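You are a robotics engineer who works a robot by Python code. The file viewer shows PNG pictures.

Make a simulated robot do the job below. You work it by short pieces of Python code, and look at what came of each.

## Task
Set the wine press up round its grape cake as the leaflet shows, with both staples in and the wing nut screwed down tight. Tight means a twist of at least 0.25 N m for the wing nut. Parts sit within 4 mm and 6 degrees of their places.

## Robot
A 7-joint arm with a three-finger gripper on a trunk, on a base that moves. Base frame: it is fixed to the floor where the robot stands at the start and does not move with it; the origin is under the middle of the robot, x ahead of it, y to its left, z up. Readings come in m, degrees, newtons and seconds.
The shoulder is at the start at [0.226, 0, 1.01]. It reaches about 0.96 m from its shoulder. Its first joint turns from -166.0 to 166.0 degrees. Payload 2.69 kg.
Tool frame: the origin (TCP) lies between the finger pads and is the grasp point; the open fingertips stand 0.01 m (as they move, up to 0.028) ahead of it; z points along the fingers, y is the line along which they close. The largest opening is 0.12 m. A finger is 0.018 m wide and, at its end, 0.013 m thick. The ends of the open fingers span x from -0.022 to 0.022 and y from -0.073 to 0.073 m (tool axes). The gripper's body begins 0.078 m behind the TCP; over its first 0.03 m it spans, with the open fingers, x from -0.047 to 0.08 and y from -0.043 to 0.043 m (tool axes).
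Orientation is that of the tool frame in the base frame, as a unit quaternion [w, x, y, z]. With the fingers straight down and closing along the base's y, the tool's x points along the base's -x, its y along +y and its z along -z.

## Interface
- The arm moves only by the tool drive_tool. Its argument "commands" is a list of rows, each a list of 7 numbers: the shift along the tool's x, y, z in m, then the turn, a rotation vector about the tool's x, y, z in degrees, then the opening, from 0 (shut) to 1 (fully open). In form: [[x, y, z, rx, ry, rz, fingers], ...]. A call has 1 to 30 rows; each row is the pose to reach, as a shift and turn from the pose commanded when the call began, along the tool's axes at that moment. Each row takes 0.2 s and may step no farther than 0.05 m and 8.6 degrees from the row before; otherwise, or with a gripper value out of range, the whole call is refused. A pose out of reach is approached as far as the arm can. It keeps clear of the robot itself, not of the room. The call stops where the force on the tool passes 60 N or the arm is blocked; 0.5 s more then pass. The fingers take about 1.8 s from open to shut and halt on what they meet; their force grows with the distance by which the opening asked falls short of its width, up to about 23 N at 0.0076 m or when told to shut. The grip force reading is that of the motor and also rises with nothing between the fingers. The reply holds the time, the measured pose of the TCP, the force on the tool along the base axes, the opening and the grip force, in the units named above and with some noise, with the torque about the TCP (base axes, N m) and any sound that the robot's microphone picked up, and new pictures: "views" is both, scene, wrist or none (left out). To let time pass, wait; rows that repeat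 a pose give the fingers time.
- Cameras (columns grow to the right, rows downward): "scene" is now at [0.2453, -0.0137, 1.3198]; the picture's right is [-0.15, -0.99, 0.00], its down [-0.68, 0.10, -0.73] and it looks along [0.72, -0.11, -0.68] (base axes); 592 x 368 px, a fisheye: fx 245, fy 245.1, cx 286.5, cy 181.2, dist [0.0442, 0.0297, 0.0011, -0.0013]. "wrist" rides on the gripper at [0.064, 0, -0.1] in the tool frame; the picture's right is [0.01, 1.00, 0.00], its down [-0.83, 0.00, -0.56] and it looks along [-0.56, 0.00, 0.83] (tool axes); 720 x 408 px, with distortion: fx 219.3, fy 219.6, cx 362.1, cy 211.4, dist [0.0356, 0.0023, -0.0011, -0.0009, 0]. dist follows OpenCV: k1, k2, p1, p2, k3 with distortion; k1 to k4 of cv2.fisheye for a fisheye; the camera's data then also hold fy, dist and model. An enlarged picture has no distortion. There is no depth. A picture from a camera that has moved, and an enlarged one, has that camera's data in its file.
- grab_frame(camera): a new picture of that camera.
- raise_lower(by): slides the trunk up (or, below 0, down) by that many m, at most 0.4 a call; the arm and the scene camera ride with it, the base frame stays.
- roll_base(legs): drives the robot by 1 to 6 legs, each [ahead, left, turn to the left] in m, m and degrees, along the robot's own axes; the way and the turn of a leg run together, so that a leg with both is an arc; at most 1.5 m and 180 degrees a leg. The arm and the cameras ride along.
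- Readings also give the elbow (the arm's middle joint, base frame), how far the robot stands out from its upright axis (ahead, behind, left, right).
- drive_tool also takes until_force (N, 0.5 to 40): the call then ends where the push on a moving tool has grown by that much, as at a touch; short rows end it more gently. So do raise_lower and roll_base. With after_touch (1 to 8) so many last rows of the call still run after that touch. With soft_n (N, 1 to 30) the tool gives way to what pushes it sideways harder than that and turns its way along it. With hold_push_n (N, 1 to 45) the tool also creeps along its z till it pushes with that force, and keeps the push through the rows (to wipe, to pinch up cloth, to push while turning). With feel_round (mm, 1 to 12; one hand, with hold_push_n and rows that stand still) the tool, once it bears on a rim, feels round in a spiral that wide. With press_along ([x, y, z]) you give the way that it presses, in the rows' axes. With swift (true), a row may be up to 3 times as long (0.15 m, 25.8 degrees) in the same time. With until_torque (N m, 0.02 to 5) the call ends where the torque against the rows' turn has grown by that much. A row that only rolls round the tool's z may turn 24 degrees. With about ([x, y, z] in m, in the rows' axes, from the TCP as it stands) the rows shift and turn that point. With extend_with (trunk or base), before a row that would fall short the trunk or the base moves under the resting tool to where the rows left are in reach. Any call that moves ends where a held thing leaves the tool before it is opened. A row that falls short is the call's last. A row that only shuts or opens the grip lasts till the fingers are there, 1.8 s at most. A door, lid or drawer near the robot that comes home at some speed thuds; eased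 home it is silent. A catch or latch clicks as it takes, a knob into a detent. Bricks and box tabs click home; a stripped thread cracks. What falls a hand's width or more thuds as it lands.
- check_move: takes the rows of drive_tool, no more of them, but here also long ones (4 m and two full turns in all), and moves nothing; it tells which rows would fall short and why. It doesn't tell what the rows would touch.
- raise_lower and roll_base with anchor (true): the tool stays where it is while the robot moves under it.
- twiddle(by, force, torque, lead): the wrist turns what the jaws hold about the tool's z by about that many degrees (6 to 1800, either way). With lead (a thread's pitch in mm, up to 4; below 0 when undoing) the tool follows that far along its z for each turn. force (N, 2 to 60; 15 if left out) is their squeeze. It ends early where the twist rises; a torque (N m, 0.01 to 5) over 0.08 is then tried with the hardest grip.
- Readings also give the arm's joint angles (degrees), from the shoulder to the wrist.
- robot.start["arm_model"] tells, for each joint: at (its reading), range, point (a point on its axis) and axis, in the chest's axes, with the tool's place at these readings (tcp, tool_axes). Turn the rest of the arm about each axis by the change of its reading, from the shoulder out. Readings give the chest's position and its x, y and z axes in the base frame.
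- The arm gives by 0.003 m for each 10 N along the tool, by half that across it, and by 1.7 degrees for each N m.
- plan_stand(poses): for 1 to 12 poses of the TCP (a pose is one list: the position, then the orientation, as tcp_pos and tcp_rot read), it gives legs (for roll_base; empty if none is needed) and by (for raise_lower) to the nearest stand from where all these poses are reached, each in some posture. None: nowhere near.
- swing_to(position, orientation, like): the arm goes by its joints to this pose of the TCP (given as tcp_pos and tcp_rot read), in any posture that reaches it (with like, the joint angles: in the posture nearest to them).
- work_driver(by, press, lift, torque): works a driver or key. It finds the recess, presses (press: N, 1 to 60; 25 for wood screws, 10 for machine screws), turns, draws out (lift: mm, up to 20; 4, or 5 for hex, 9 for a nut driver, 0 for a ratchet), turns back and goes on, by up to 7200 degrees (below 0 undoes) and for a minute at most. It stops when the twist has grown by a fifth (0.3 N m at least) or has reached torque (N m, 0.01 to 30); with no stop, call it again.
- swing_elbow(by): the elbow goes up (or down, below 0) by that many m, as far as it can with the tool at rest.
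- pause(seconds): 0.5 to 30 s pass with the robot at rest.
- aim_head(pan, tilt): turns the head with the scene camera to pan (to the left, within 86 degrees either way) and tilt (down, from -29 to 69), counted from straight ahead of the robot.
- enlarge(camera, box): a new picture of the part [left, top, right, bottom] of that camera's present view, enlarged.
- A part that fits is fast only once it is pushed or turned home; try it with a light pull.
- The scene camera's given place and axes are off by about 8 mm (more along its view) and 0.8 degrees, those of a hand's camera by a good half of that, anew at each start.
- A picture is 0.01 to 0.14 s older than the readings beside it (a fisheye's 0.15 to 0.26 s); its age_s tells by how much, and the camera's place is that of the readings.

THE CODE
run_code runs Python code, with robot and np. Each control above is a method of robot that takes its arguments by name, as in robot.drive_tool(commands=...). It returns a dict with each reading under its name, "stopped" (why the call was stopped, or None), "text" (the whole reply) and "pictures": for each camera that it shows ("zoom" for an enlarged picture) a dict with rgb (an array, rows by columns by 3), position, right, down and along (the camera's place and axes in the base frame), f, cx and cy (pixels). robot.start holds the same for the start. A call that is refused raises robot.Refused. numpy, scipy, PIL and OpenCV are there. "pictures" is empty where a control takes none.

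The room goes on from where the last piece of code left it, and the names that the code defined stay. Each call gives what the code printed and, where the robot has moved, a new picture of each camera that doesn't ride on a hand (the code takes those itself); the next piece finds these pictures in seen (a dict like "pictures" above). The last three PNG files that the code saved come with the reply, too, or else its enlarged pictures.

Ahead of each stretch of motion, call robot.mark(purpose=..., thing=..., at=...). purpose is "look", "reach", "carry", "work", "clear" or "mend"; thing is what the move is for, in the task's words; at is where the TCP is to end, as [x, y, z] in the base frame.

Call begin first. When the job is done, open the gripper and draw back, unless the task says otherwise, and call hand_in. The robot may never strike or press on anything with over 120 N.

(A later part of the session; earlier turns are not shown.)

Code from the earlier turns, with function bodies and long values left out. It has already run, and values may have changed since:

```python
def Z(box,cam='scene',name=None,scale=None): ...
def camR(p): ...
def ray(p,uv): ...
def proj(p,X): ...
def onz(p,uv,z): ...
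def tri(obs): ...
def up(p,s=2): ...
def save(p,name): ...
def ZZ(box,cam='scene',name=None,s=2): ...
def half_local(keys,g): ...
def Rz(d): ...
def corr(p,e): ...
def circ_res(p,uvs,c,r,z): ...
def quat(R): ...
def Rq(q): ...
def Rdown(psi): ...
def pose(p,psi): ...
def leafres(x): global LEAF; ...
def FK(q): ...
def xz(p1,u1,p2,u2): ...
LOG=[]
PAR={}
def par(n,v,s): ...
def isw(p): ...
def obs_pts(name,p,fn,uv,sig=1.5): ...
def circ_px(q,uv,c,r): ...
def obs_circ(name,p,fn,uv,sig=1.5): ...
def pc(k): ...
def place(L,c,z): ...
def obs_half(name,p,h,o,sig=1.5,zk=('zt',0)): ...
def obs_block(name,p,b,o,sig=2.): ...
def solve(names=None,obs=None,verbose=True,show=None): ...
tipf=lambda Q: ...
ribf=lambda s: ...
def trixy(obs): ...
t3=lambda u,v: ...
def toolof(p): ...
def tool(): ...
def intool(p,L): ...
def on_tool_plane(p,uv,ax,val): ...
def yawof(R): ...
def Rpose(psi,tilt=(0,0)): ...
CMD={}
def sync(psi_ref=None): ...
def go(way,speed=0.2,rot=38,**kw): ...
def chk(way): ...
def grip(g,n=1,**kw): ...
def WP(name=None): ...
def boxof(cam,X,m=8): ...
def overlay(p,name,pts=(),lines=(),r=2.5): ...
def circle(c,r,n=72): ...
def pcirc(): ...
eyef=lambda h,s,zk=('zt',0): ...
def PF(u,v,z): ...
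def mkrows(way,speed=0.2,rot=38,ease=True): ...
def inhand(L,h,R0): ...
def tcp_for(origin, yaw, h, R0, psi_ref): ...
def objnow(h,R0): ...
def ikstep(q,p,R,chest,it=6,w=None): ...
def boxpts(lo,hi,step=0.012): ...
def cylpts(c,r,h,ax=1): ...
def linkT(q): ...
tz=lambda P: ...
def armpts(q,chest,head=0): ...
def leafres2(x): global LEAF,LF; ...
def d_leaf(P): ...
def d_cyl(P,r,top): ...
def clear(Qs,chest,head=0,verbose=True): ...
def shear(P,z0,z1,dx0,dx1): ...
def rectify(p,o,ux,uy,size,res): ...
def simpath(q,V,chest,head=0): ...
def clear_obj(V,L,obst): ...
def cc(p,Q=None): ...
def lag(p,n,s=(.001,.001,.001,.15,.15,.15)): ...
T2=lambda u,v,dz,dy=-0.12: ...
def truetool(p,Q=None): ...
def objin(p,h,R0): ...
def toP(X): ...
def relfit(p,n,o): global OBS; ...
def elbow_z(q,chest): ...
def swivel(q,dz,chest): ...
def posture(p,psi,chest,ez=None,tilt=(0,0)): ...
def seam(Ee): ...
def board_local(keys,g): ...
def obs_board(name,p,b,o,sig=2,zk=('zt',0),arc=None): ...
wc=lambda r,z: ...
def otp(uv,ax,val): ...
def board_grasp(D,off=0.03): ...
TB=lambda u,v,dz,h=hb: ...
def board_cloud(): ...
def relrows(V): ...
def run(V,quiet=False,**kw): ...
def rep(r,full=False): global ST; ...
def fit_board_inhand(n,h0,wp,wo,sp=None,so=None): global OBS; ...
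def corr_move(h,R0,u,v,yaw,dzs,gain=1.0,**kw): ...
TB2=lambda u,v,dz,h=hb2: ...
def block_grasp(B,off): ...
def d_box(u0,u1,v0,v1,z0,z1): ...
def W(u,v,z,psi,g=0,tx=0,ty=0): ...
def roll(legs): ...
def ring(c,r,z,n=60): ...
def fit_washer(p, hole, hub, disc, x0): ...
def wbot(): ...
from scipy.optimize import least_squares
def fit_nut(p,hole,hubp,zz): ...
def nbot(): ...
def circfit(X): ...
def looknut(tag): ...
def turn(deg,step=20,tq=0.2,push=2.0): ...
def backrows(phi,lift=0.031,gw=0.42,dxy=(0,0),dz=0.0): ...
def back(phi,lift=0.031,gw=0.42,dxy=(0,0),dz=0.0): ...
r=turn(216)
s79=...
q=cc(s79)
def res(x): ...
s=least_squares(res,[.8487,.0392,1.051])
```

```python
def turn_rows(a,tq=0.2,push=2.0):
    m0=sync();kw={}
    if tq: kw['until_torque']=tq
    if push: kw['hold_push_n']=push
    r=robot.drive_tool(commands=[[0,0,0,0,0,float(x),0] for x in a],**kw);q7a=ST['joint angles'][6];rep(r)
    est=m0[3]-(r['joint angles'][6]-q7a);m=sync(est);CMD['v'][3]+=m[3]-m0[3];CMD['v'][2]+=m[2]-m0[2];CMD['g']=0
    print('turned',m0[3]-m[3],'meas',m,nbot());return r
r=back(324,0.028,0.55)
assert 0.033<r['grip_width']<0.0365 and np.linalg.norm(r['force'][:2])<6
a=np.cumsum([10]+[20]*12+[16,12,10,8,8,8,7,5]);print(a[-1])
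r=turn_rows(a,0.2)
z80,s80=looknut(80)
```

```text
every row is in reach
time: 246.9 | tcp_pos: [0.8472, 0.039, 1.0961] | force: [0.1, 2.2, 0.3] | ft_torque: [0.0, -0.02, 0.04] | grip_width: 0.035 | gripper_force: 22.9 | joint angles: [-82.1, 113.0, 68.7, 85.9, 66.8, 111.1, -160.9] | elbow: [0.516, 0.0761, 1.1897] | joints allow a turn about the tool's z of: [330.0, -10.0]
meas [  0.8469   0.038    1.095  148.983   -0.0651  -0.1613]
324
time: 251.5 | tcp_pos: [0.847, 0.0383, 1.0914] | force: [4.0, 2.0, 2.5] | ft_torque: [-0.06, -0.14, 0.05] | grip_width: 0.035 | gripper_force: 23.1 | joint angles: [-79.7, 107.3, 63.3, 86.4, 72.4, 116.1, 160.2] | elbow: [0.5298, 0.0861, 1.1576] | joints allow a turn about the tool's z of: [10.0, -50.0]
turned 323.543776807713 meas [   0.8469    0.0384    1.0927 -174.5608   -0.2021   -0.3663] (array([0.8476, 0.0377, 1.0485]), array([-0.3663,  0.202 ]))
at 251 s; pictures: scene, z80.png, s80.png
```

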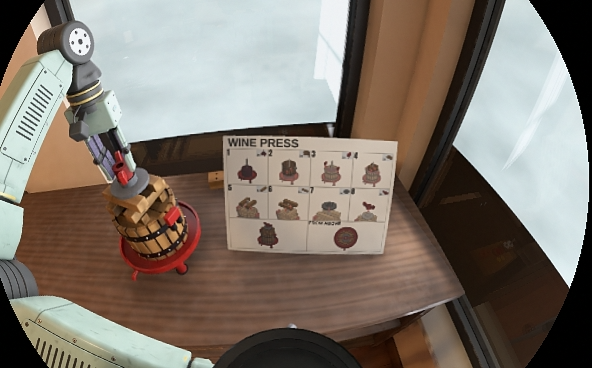

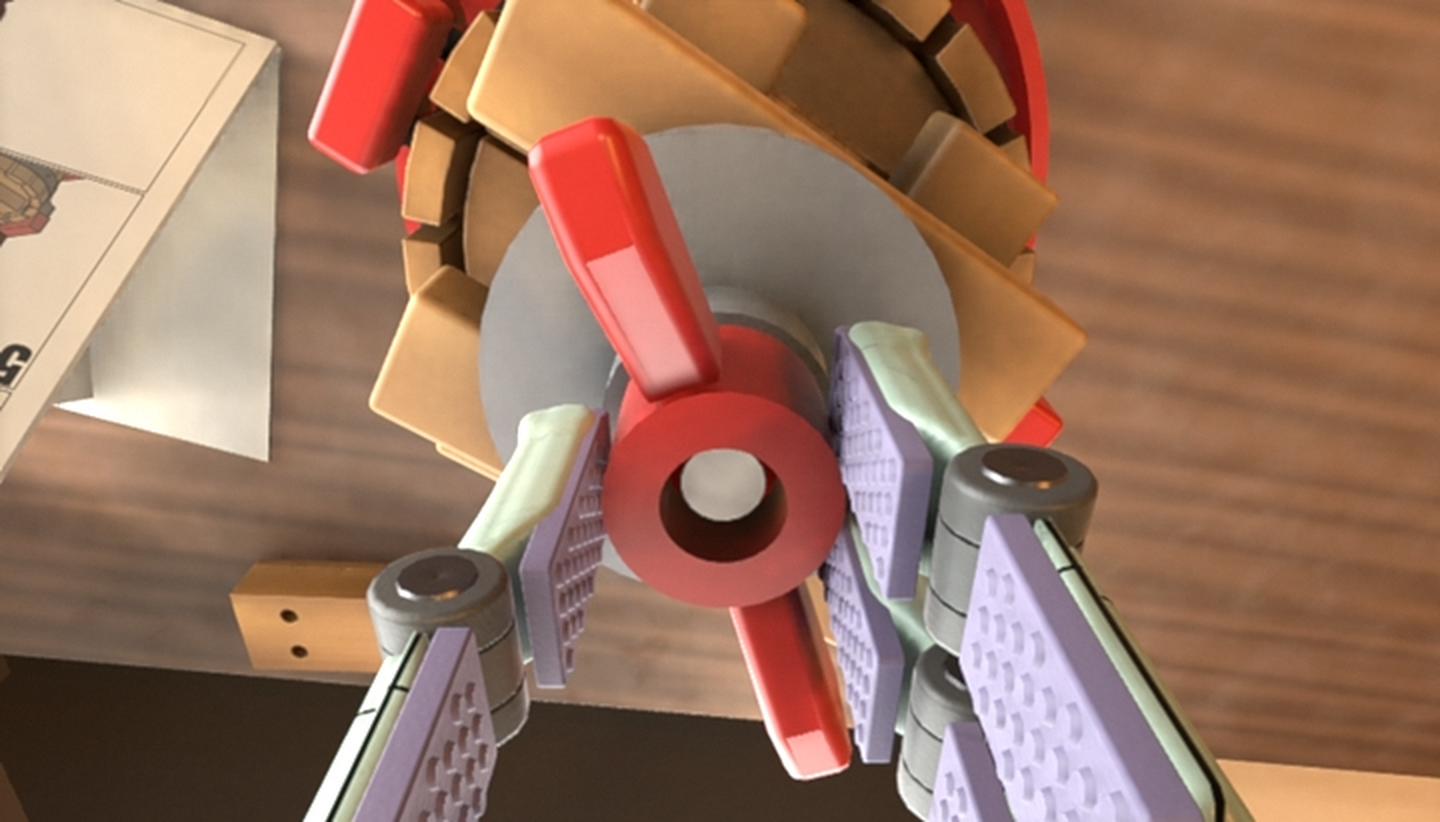

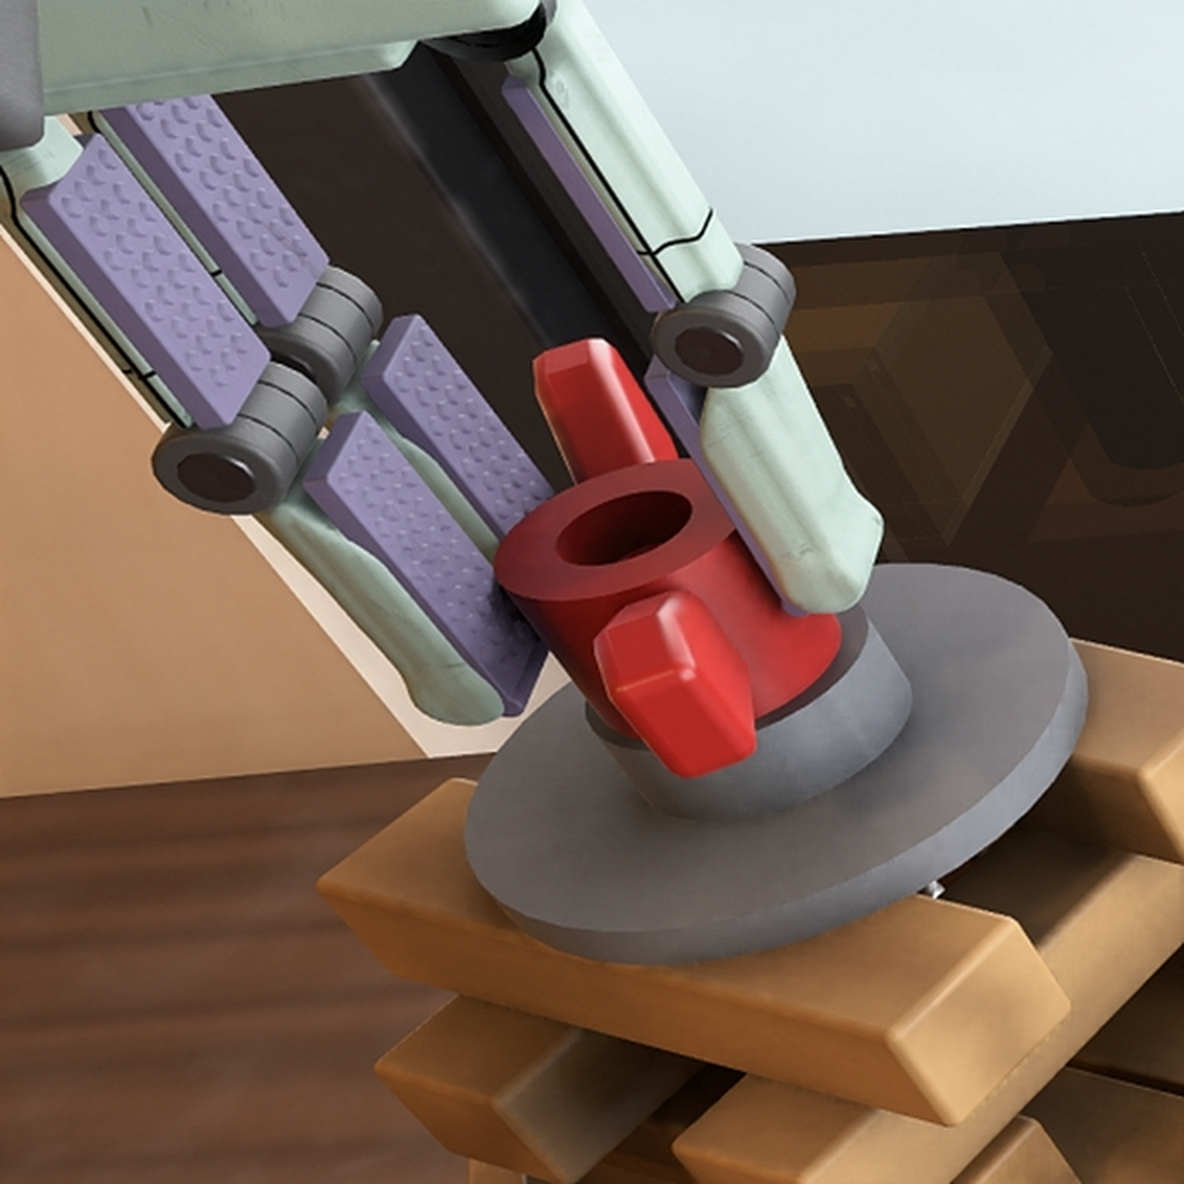

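```python
r=back(214,0.031,0.42,dz=-0.0005)
assert 0.033<r['grip_width']<0.0365 and np.linalg.norm(r['force'][:2])<6
z81=ZZ([250,60,470,270],'wrist')
r=turn_rows(np.cumsum([6]*30),0.33)
z82,s82=looknut(82)
```

```text
every row is in reach
time: 256.9 | tcp_pos: [0.8468, 0.0388, 1.0916] | force: [-2.0, 1.2, -0.5] | ft_torque: [0.04, 0.03, 0.01] | grip_width: 0.035 | gripper_force: 22.8 | joint angles: [-82.5, 113.4, 69.5, 86.3, 66.2, 110.3, -50.9] | elbow: [0.5142, 0.0752, 1.1887] | joints allow a turn about the tool's z of: [220.0, 0.0]
meas [ 0.846   0.0388  1.0921 39.0782 -0.2512  0.1163]
time: 261.5 | tcp_pos: [0.848, 0.0388, 1.0904] | force: [-0.1, 0.5, -1.0] | ft_torque: [-0.01, -0.01, -0.19] | grip_width: 0.0343 | gripper_force: 23.2 | joint angles: [-79.7, 107.5, 63.7, 86.4, 72.2, 115.7, 36.5] | elbow: [0.5297, 0.086, 1.1568] | joints allow a turn about the tool's z of: [130.0, -60.0] | stopped in row 16: the torque grew by the amount asked; the commanded pose is now the measured one
turned 89.89359125922475 meas [  0.8494   0.0363   1.0906 -50.8154  -0.0574  -0.2026] (array([0.8497, 0.0369, 1.0464]), array([-0.2026,  0.0574]))
at 262 s; pictures: scene, z82.png, s82.png
```

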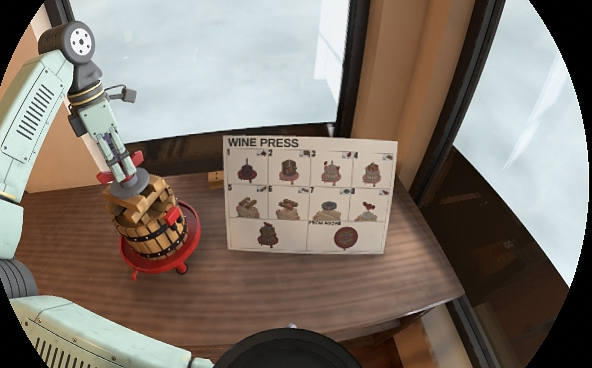

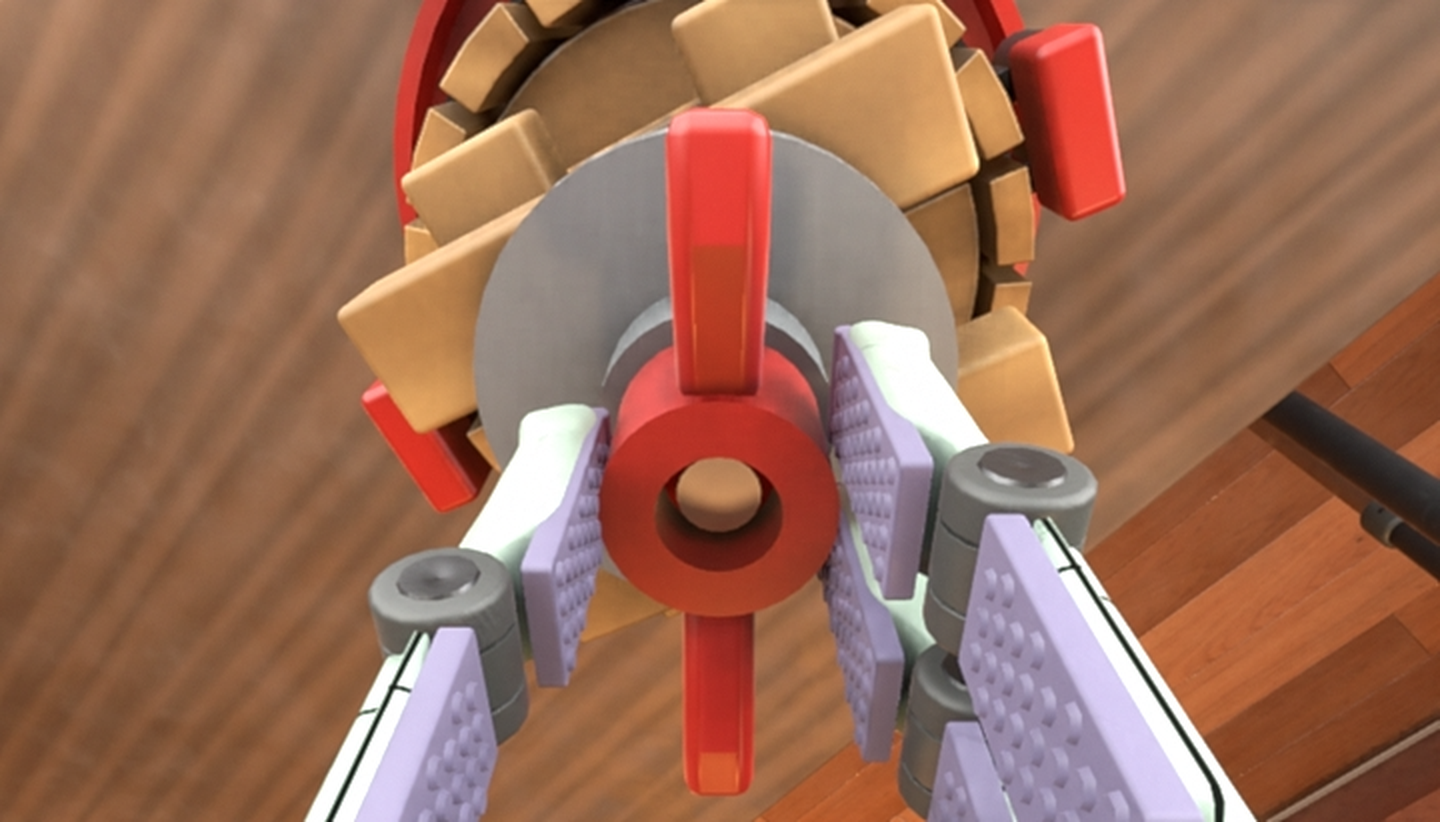

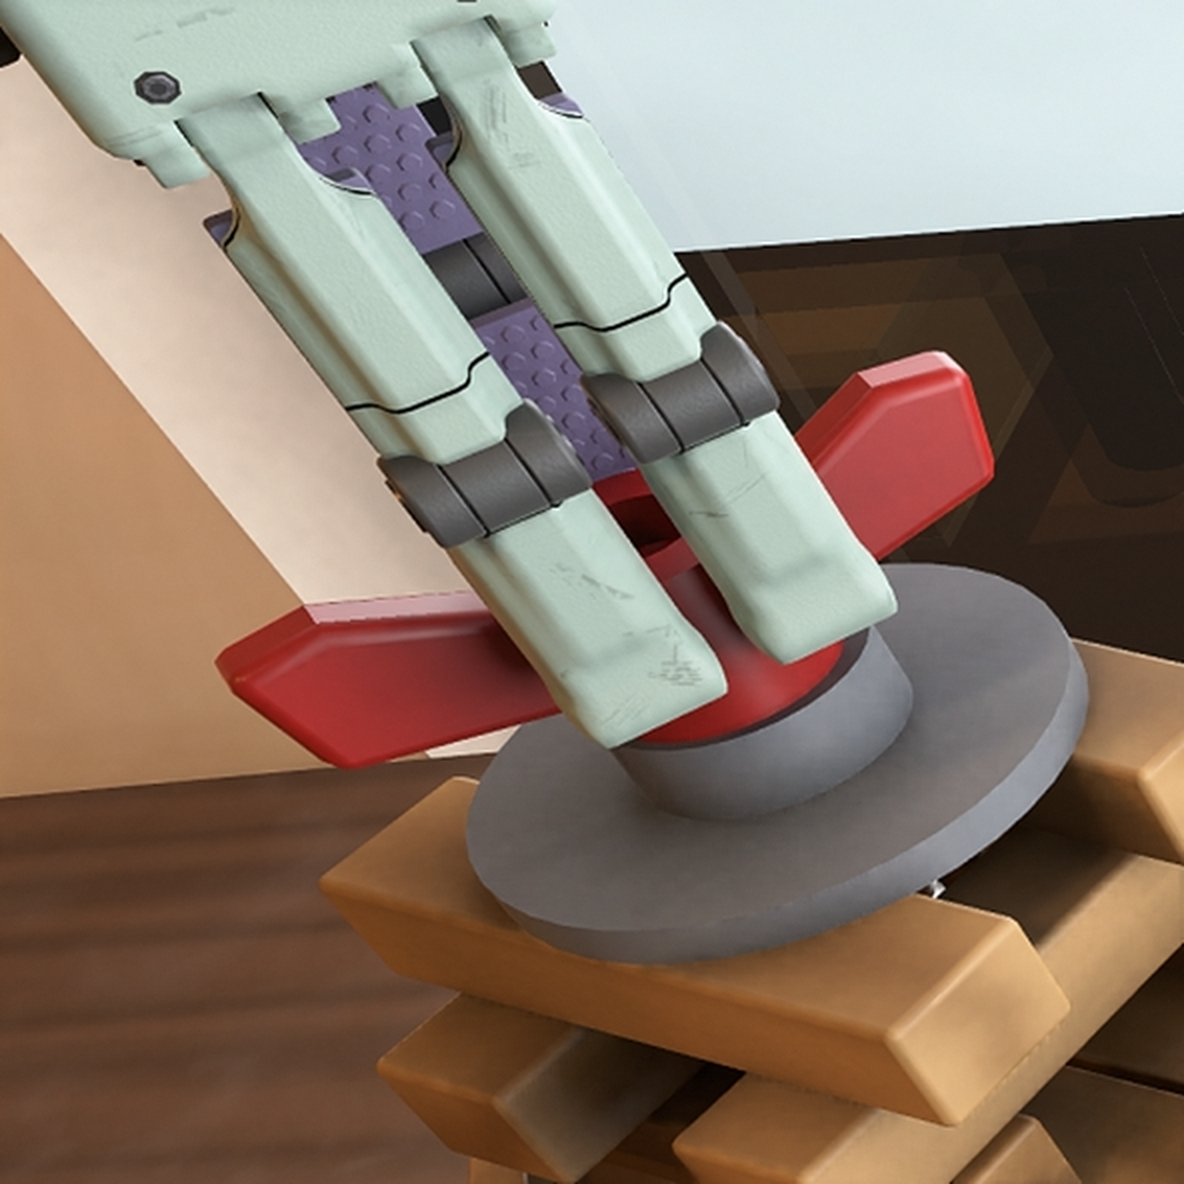

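```python
def nudge(a):
    m0=sync();r=robot.drive_tool(commands=[[0,0,0,0,0,a/2,0],[0,0,0,0,0,a,0]]);rep(r);m=sync();CMD['v'][3]+=a;print('turned',m0[3]-m[3]);return r
r=nudge(1.4)
z83,s83=looknut(83)
```

```text
time: 262.2 | tcp_pos: [0.8481, 0.0388, 1.0904] | force: [-1.0, 1.5, 0.8] | ft_torque: [0.03, -0.03, 0.33] | grip_width: 0.0343 | gripper_force: 23.2 | joint angles: [-80.6, 109.2, 65.5, 86.3, 70.4, 113.9, 37.5] | elbow: [0.5243, 0.0803, 1.1658] | joints allow a turn about the tool's z of: [130.0, -40.0]
turned 0.3898903700877554
at 262 s; pictures: scene, z83.png, s83.png
```

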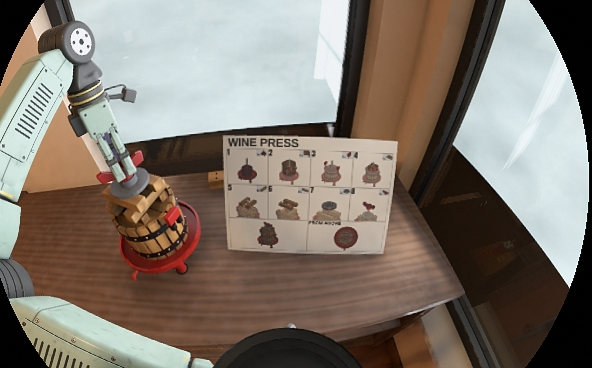

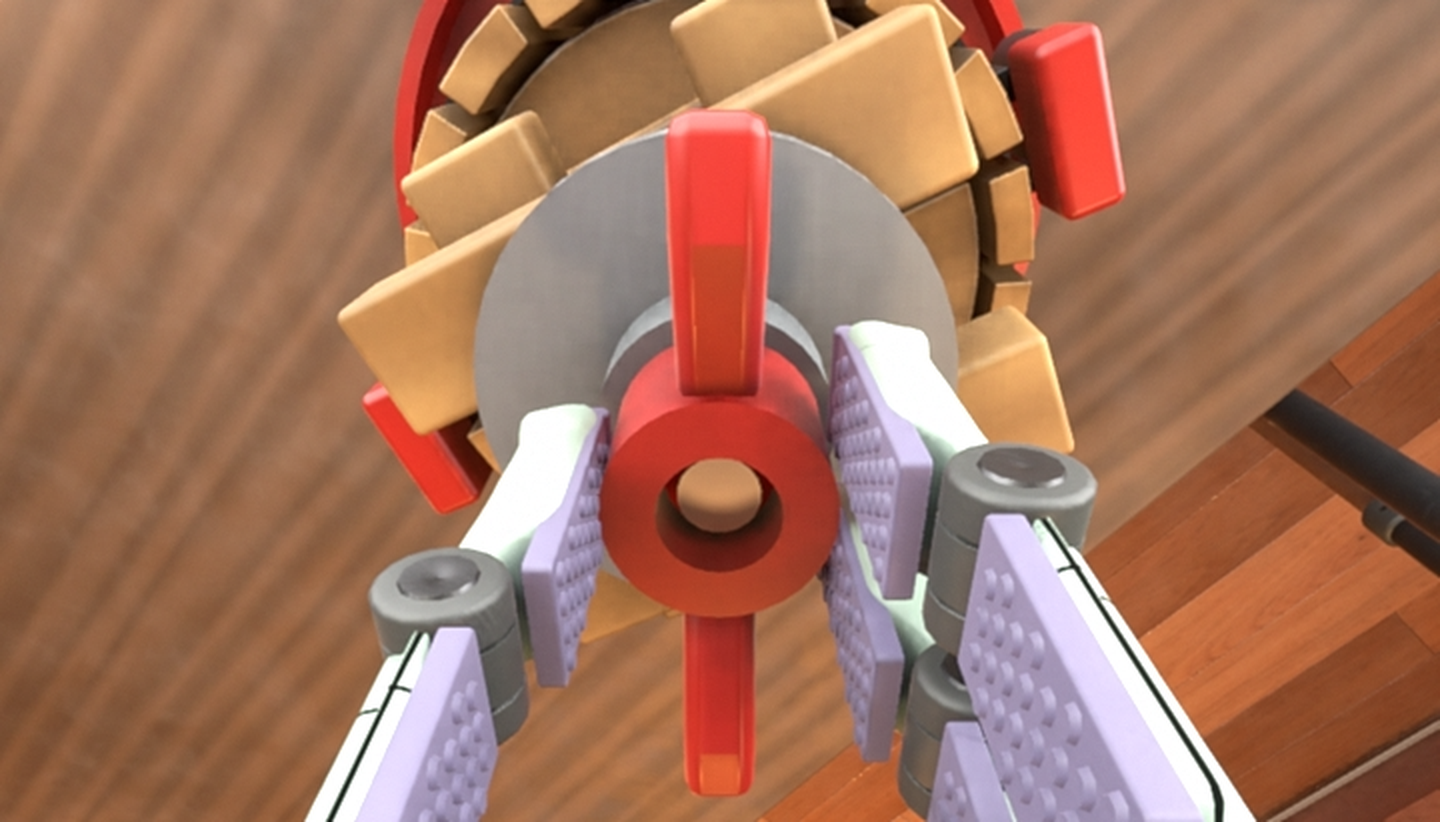

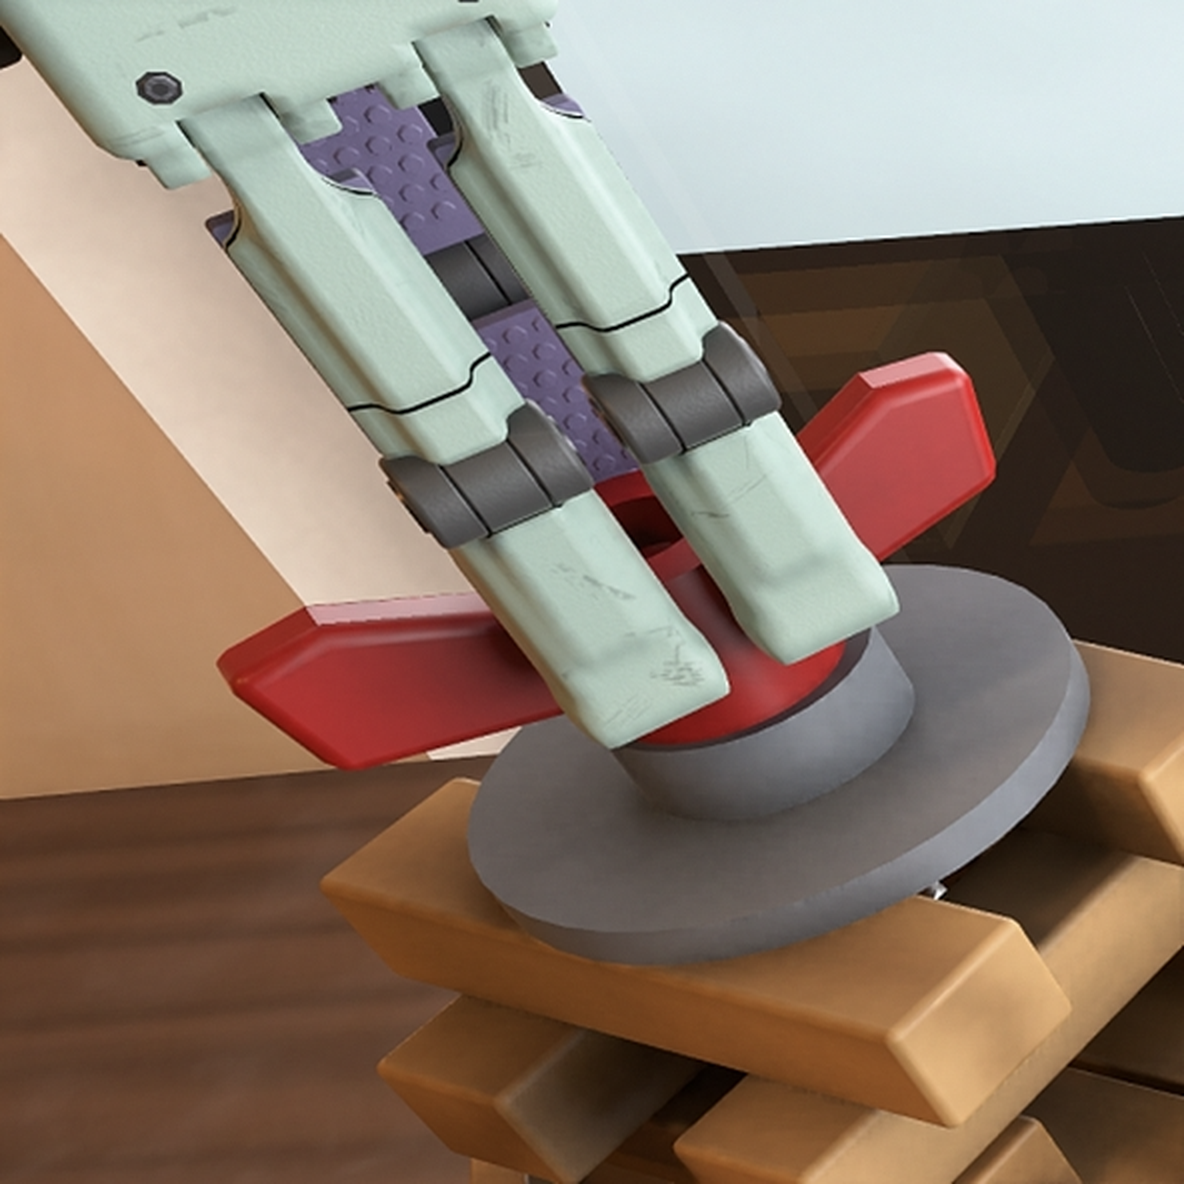

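```python
r=nudge(0.7)
z84,s84=looknut(84)
```

```text
time: 262.9 | tcp_pos: [0.8481, 0.0387, 1.0904] | force: [1.2, 0.3, 0.5] | ft_torque: [-0.04, 0.05, 0.41] | grip_width: 0.0343 | gripper_force: 22.4 | joint angles: [-81.9, 112.1, 68.4, 86.3, 67.4, 110.9, 39.6] | elbow: [0.5177, 0.0799, 1.1817] | joints allow a turn about the tool's z of: [130.0, -10.0]
turned 0.7271229029247337
at 263 s; pictures: scene, z84.png, s84.png
```

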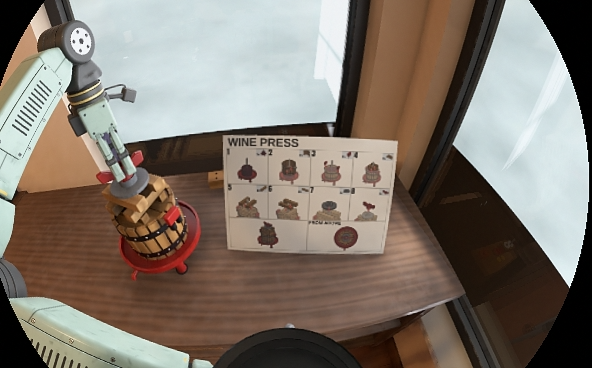

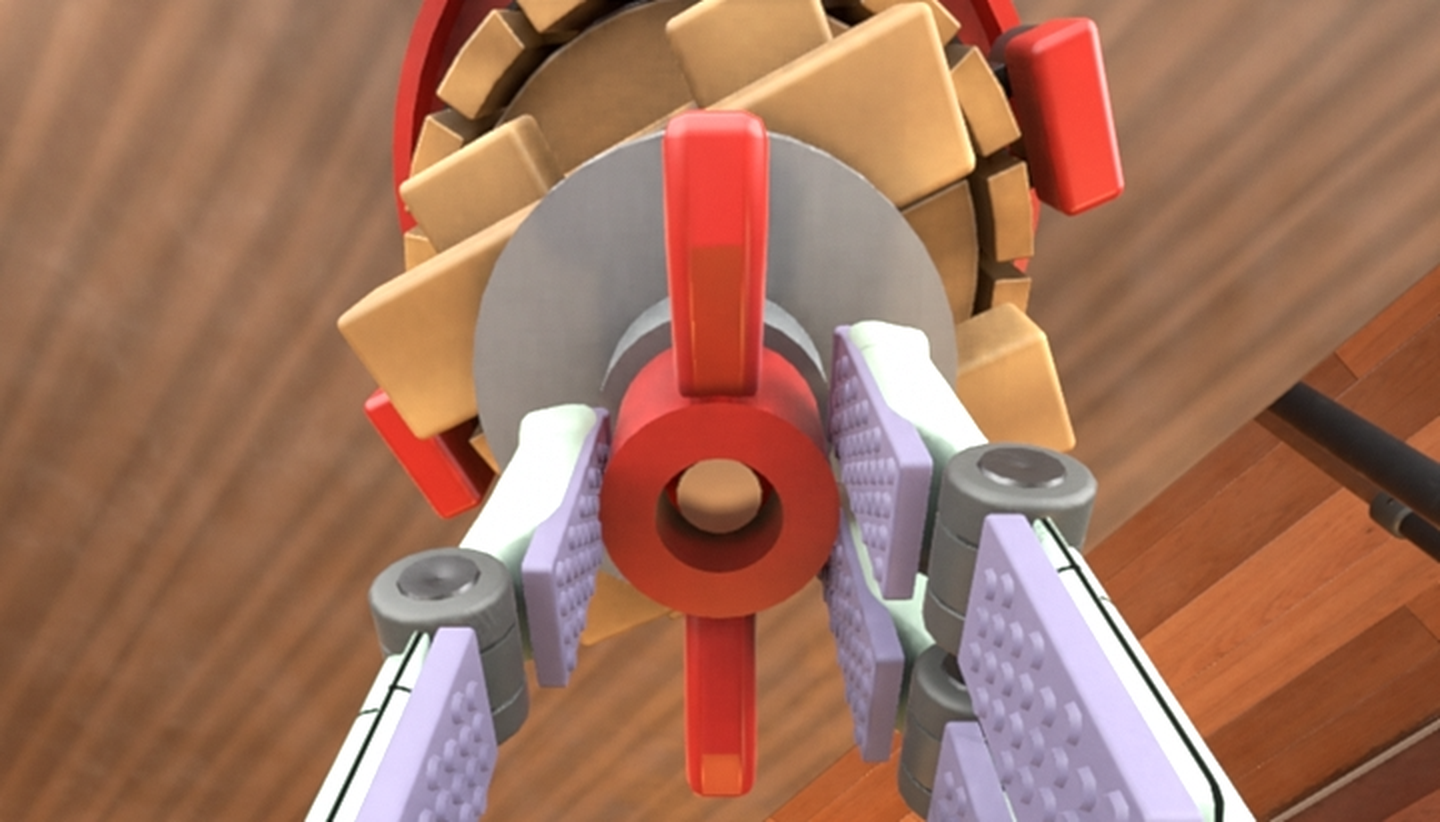

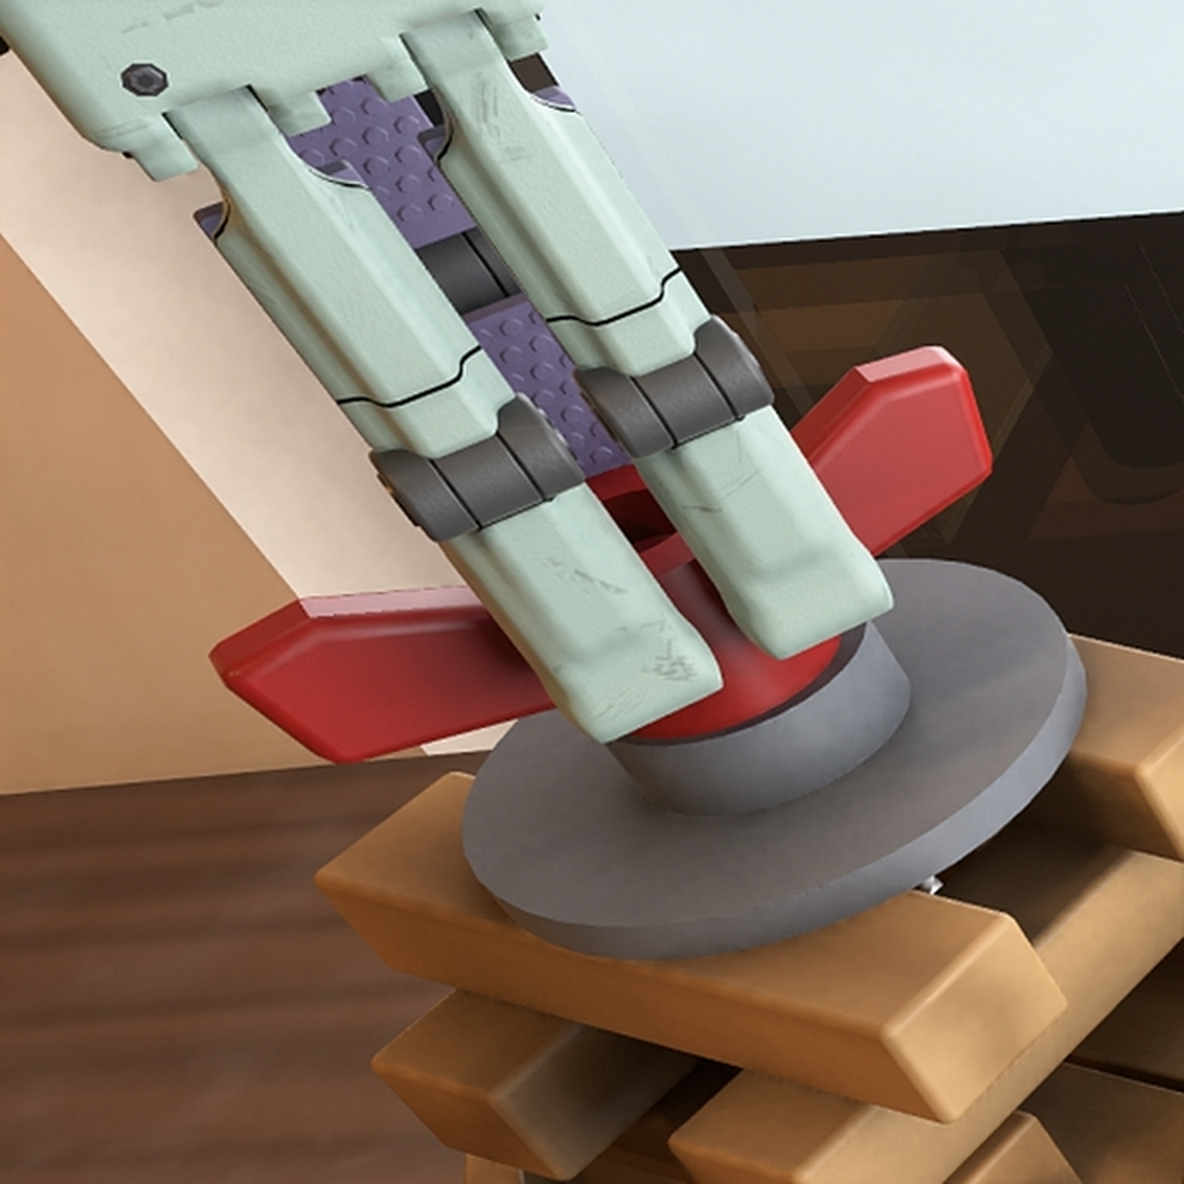

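```python
m=sync(-51);CMD['v']=np.r_[0.847,0.0365,m[2],m[3],0,0];CMD['g']=0
c=CMD['v'].copy();chest=np.array(ST['chest position']);q0=np.array(ST['joint angles'])
robot.mark(purpose='clear',thing='wing nut',at=[0.74,-0.20,1.13])
CMD['g']=0.6
way=[[c[0],c[1],1.126,c[3],0,-2,.7],[0.81,-0.03,1.135,c[3]+3,0,-7,.9],[0.74,-0.20,1.12,c[3]+10,0,-12,1.0]]
V=mkrows(way,speed=0.15);Q=simpath(q0,V,chest);print(np.round(Q[-1]));clear(Q,chest);k=chk(way)
assert 'every row' in k['text']
r=grip(0.6)
z85=ZZ([220,20,500,290],'wrist','z85.png')
r=run(V)
s86=ZZ(boxof('scene',np.array([PF(u,v,z) for u in (-.1,.1) for v in (-.1,.1) for z in (0.8,1.08)]),2),'scene','s86.png')
w86=WP('w86.png')
```

```text
[-85. 114.  43. 123.  52. 102. -13.]
{'leaf': (0.174, 'fing', 7), 'spindle': (0.005, 'fing', 0), 'basket': (0.1, 'fing', 0), 'rwall': (0.503, 'cam', 11), 'bwall': (0.286, 'cam', 0)}
10 every row is in reach
time: 263.9 | tcp_pos: [0.8481, 0.0388, 1.0904] | force: [0.1, -0.2, 1.0] | mean force: [0.2, -0.39, 0.07] | ft_torque: [0.01, 0.01, 0.05] | grip_width: 0.0718 | gripper_force: 0.1 | joint angles: [-81.9, 112.0, 68.3, 86.3, 67.5, 111.1, 40.1] | elbow: [0.5166, 0.0778, 1.1799] | joints allow a turn about the tool's z of: [130.0, -10.0]
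   cmd [  0.847    0.0365   1.0908 -51.9324   0.       0.    ] meas [  0.8489   0.0372   1.09   -52.617   -0.4102  -0.3154]
time: 266.7 | tcp_pos: [0.7367, -0.1968, 1.1201] | force: [-0.3, 0.3, -0.8] | ft_torque: [-0.02, 0.02, 0.0] | grip_width: 0.1189 | gripper_force: 0.1 | joint angles: [-83.6, 112.6, 42.2, 123.8, 52.4, 103.8, -13.2] | elbow: [0.4991, 0.0773, 1.1975] | joints allow a turn about the tool's z of: [190.0, 0.0]
   cmd [  0.74    -0.2      1.12   -41.9324   0.     -12.    ] meas [  0.7382  -0.1971   1.1213 -42.8225  -0.2097 -12.3991]
at 267 s; pictures: scene, z85.png, s86.png, w86.png
```

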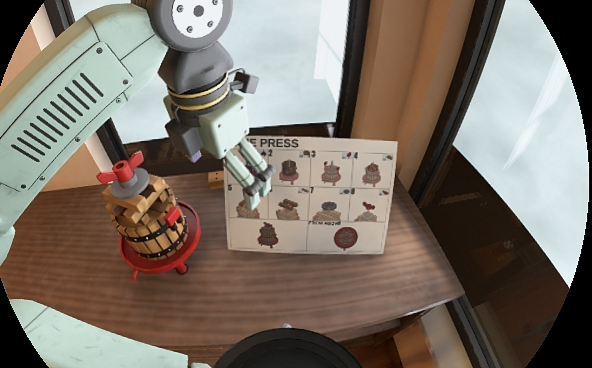

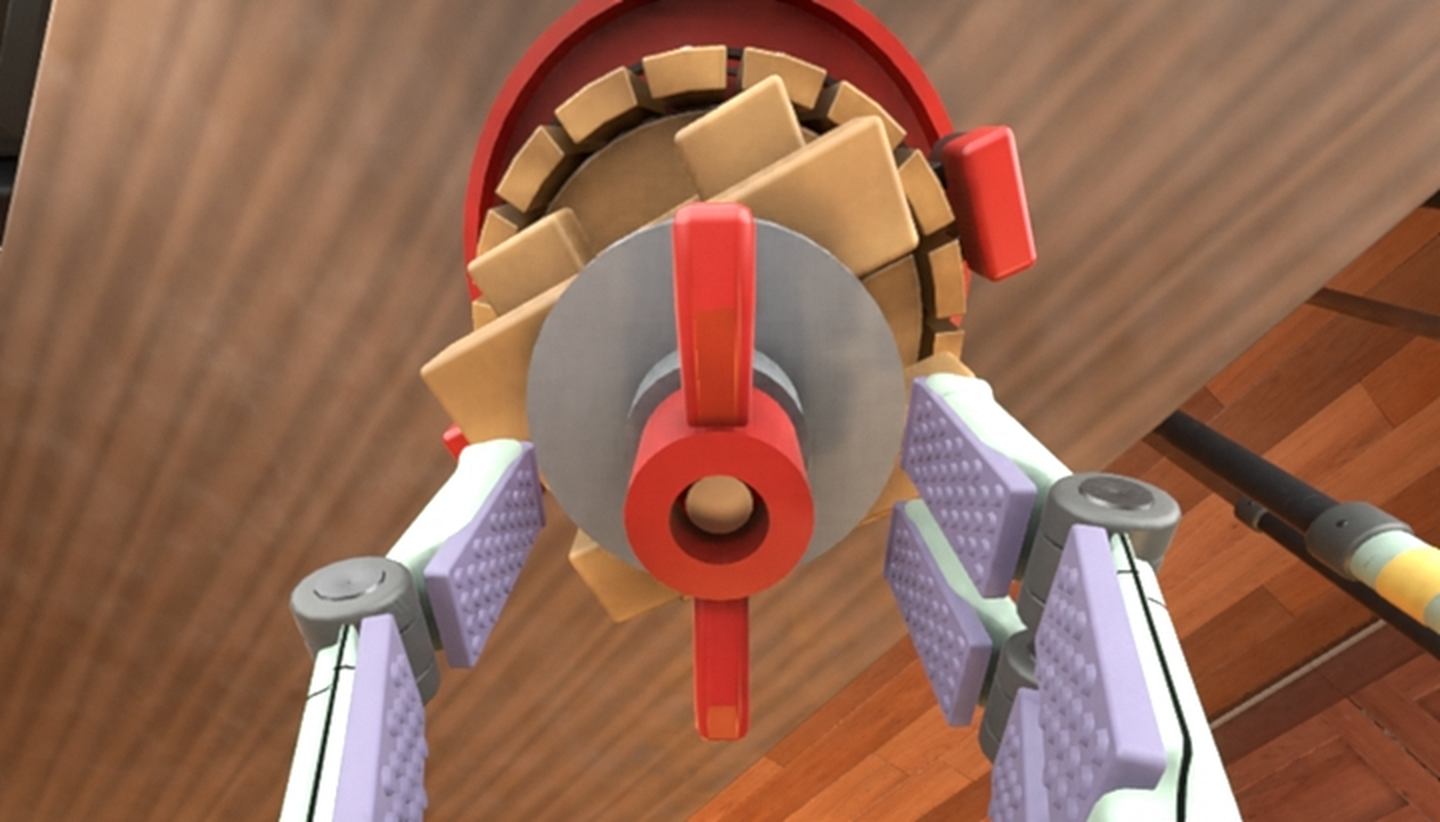

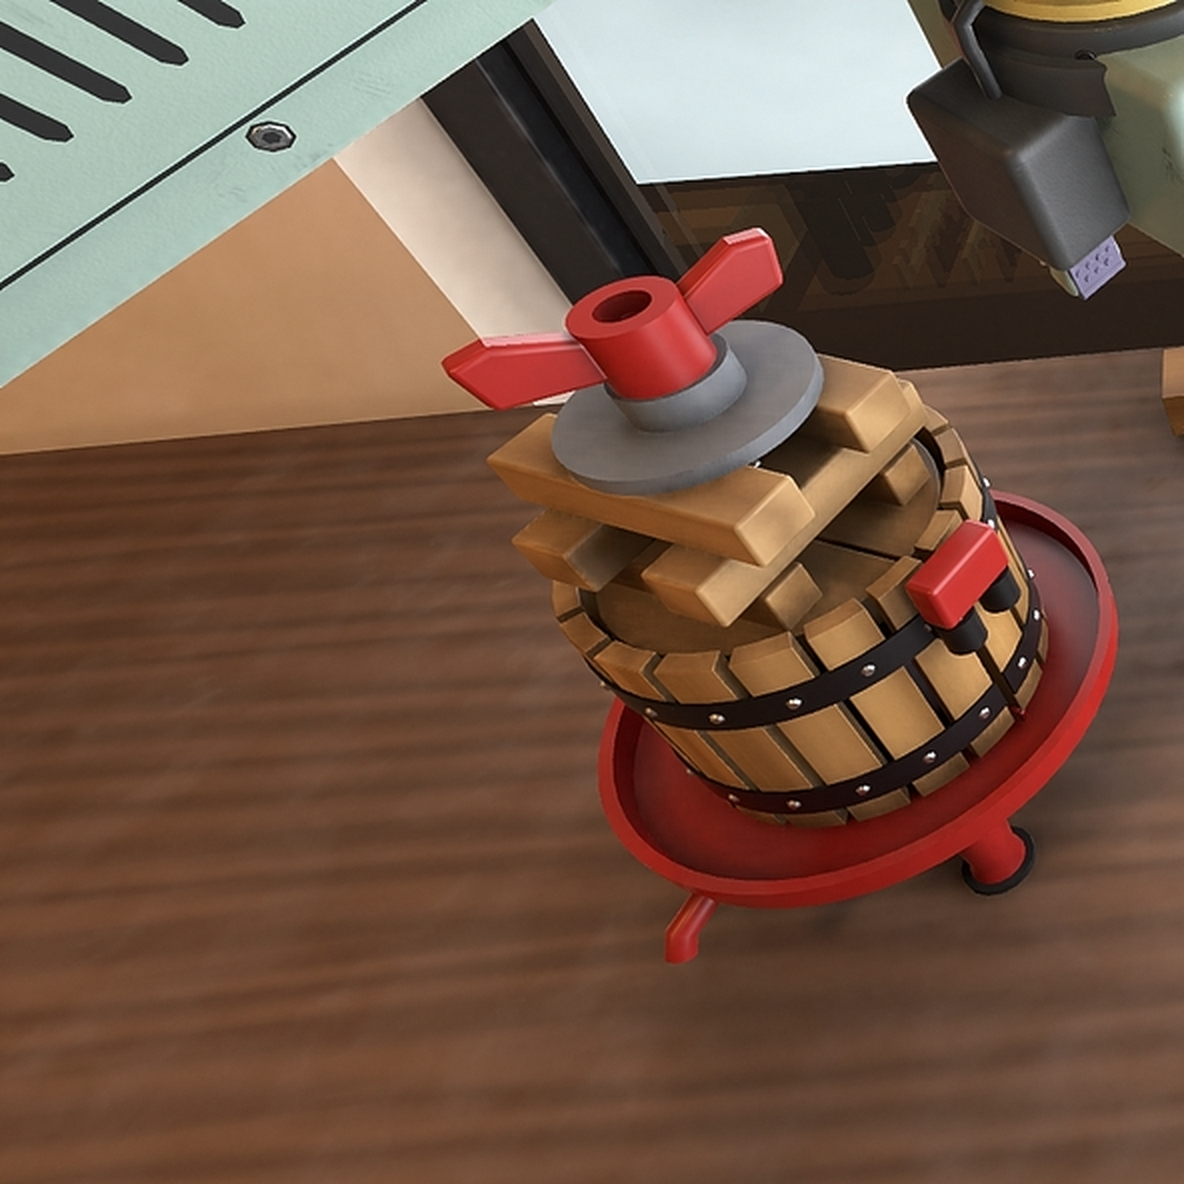

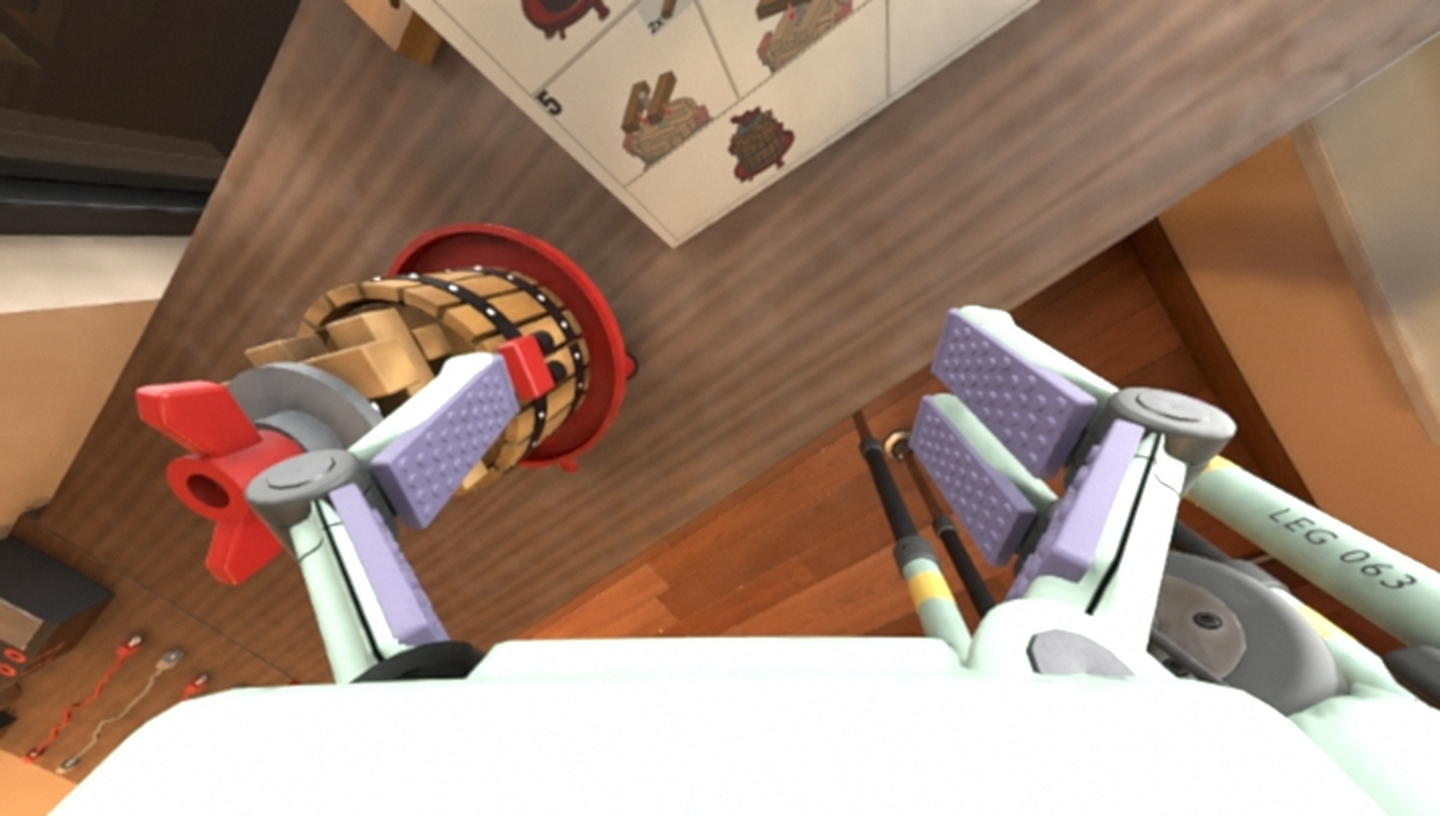

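```python
q=cc(z85);tp=toP(onz(q,(719.5,504),1.071))[0];print('tip',tp);o=np.r_[tp[:2],0]
print('upper far',np.round(toP(onz(q,[(421,373),(880,116),(919,246)],1.023))-o,4).tolist())
print('lower ends',np.round(toP(onz(q,[(467,265),(552,214),(675,138),(778,74)],0.9995))-o,4).tolist())
q=cc(z80);tp=toP(onz(q,(723,484),1.071))[0];o=np.r_[tp[:2],0]
print('upper near',np.round(toP(onz(q,[(467,106),(1087,340)],1.023))-o,4).tolist(),'upper far',np.round(toP(onz(q,[(369,405)],1.023))-o,4).tolist())
s87=ZZ(boxof('scene',np.array([PF(u,v,z) for u in (-.075,.075) for v in (-.09,.09) for z in (0.92,1.085)]),2),'scene')
pts=[PF(u,v,1.023) for u in (-.0448,-.0168,.0168,.0448) for v in (-.06,.06)]+[PF(u,v,0.9995) for v in (-.0448,-.0168,.0168,.0448) for u in (-.06,)]
P0=np.r_[PAR['P'][:2],1.085];pts+=[P0+Rz(-51.5)@[s*0.04,0,0] for s in (-1,1)]
overlay(s87,'s87.png',[np.array(pts)],r=4)
print([(l['time'],{k:v for k,v in l.items() if 'sound' in k or 'hear' in k}) for l in LOG if any('sound' in k or 'hear' in k for k in l)], set(k for l in LOG for k in l))
print(max(np.linalg.norm(l['force']) for l in LOG if 'force' in l))
```

```text
tip [ 0.0001 -0.0006  1.071 ]
upper far [[0.0436, 0.0595, 1.023], [0.0417, -0.0586, 1.023], [0.015, -0.058, 1.023]]
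lower ends [[0.0583, 0.0427, 0.9995], [0.058, 0.0166, 0.9995], [0.0579, -0.0183, 0.9995], [0.058, -0.045, 0.9995]]
upper near [[-0.0183, -0.0618, 1.023], [-0.0431, 0.058, 1.023]] upper far [[0.0427, -0.0589, 1.023]]
[] {'stopped in row 3', 'force', 'time', 'stopped in row 8', 'stopped in row 6', 'chest axes', 'tcp_pos', 'grip_width', 'stopped in row 7', 'stopped in row 14', 'trunk travel left (down, up)', 'tcp_rot', 'stands out', 'robot x, y, heading', 'head pan, tilt', 'gripper_force', 'text', 'ft_torque', 'stopped in row 15', 'stopped', 'elbow', "joints allow a turn about the tool's z of", 'chest position', 'stopped in row 16', 'mean force', 'joint angles'}
5.203844732503075
at 267 s; pictures: s87.png
```

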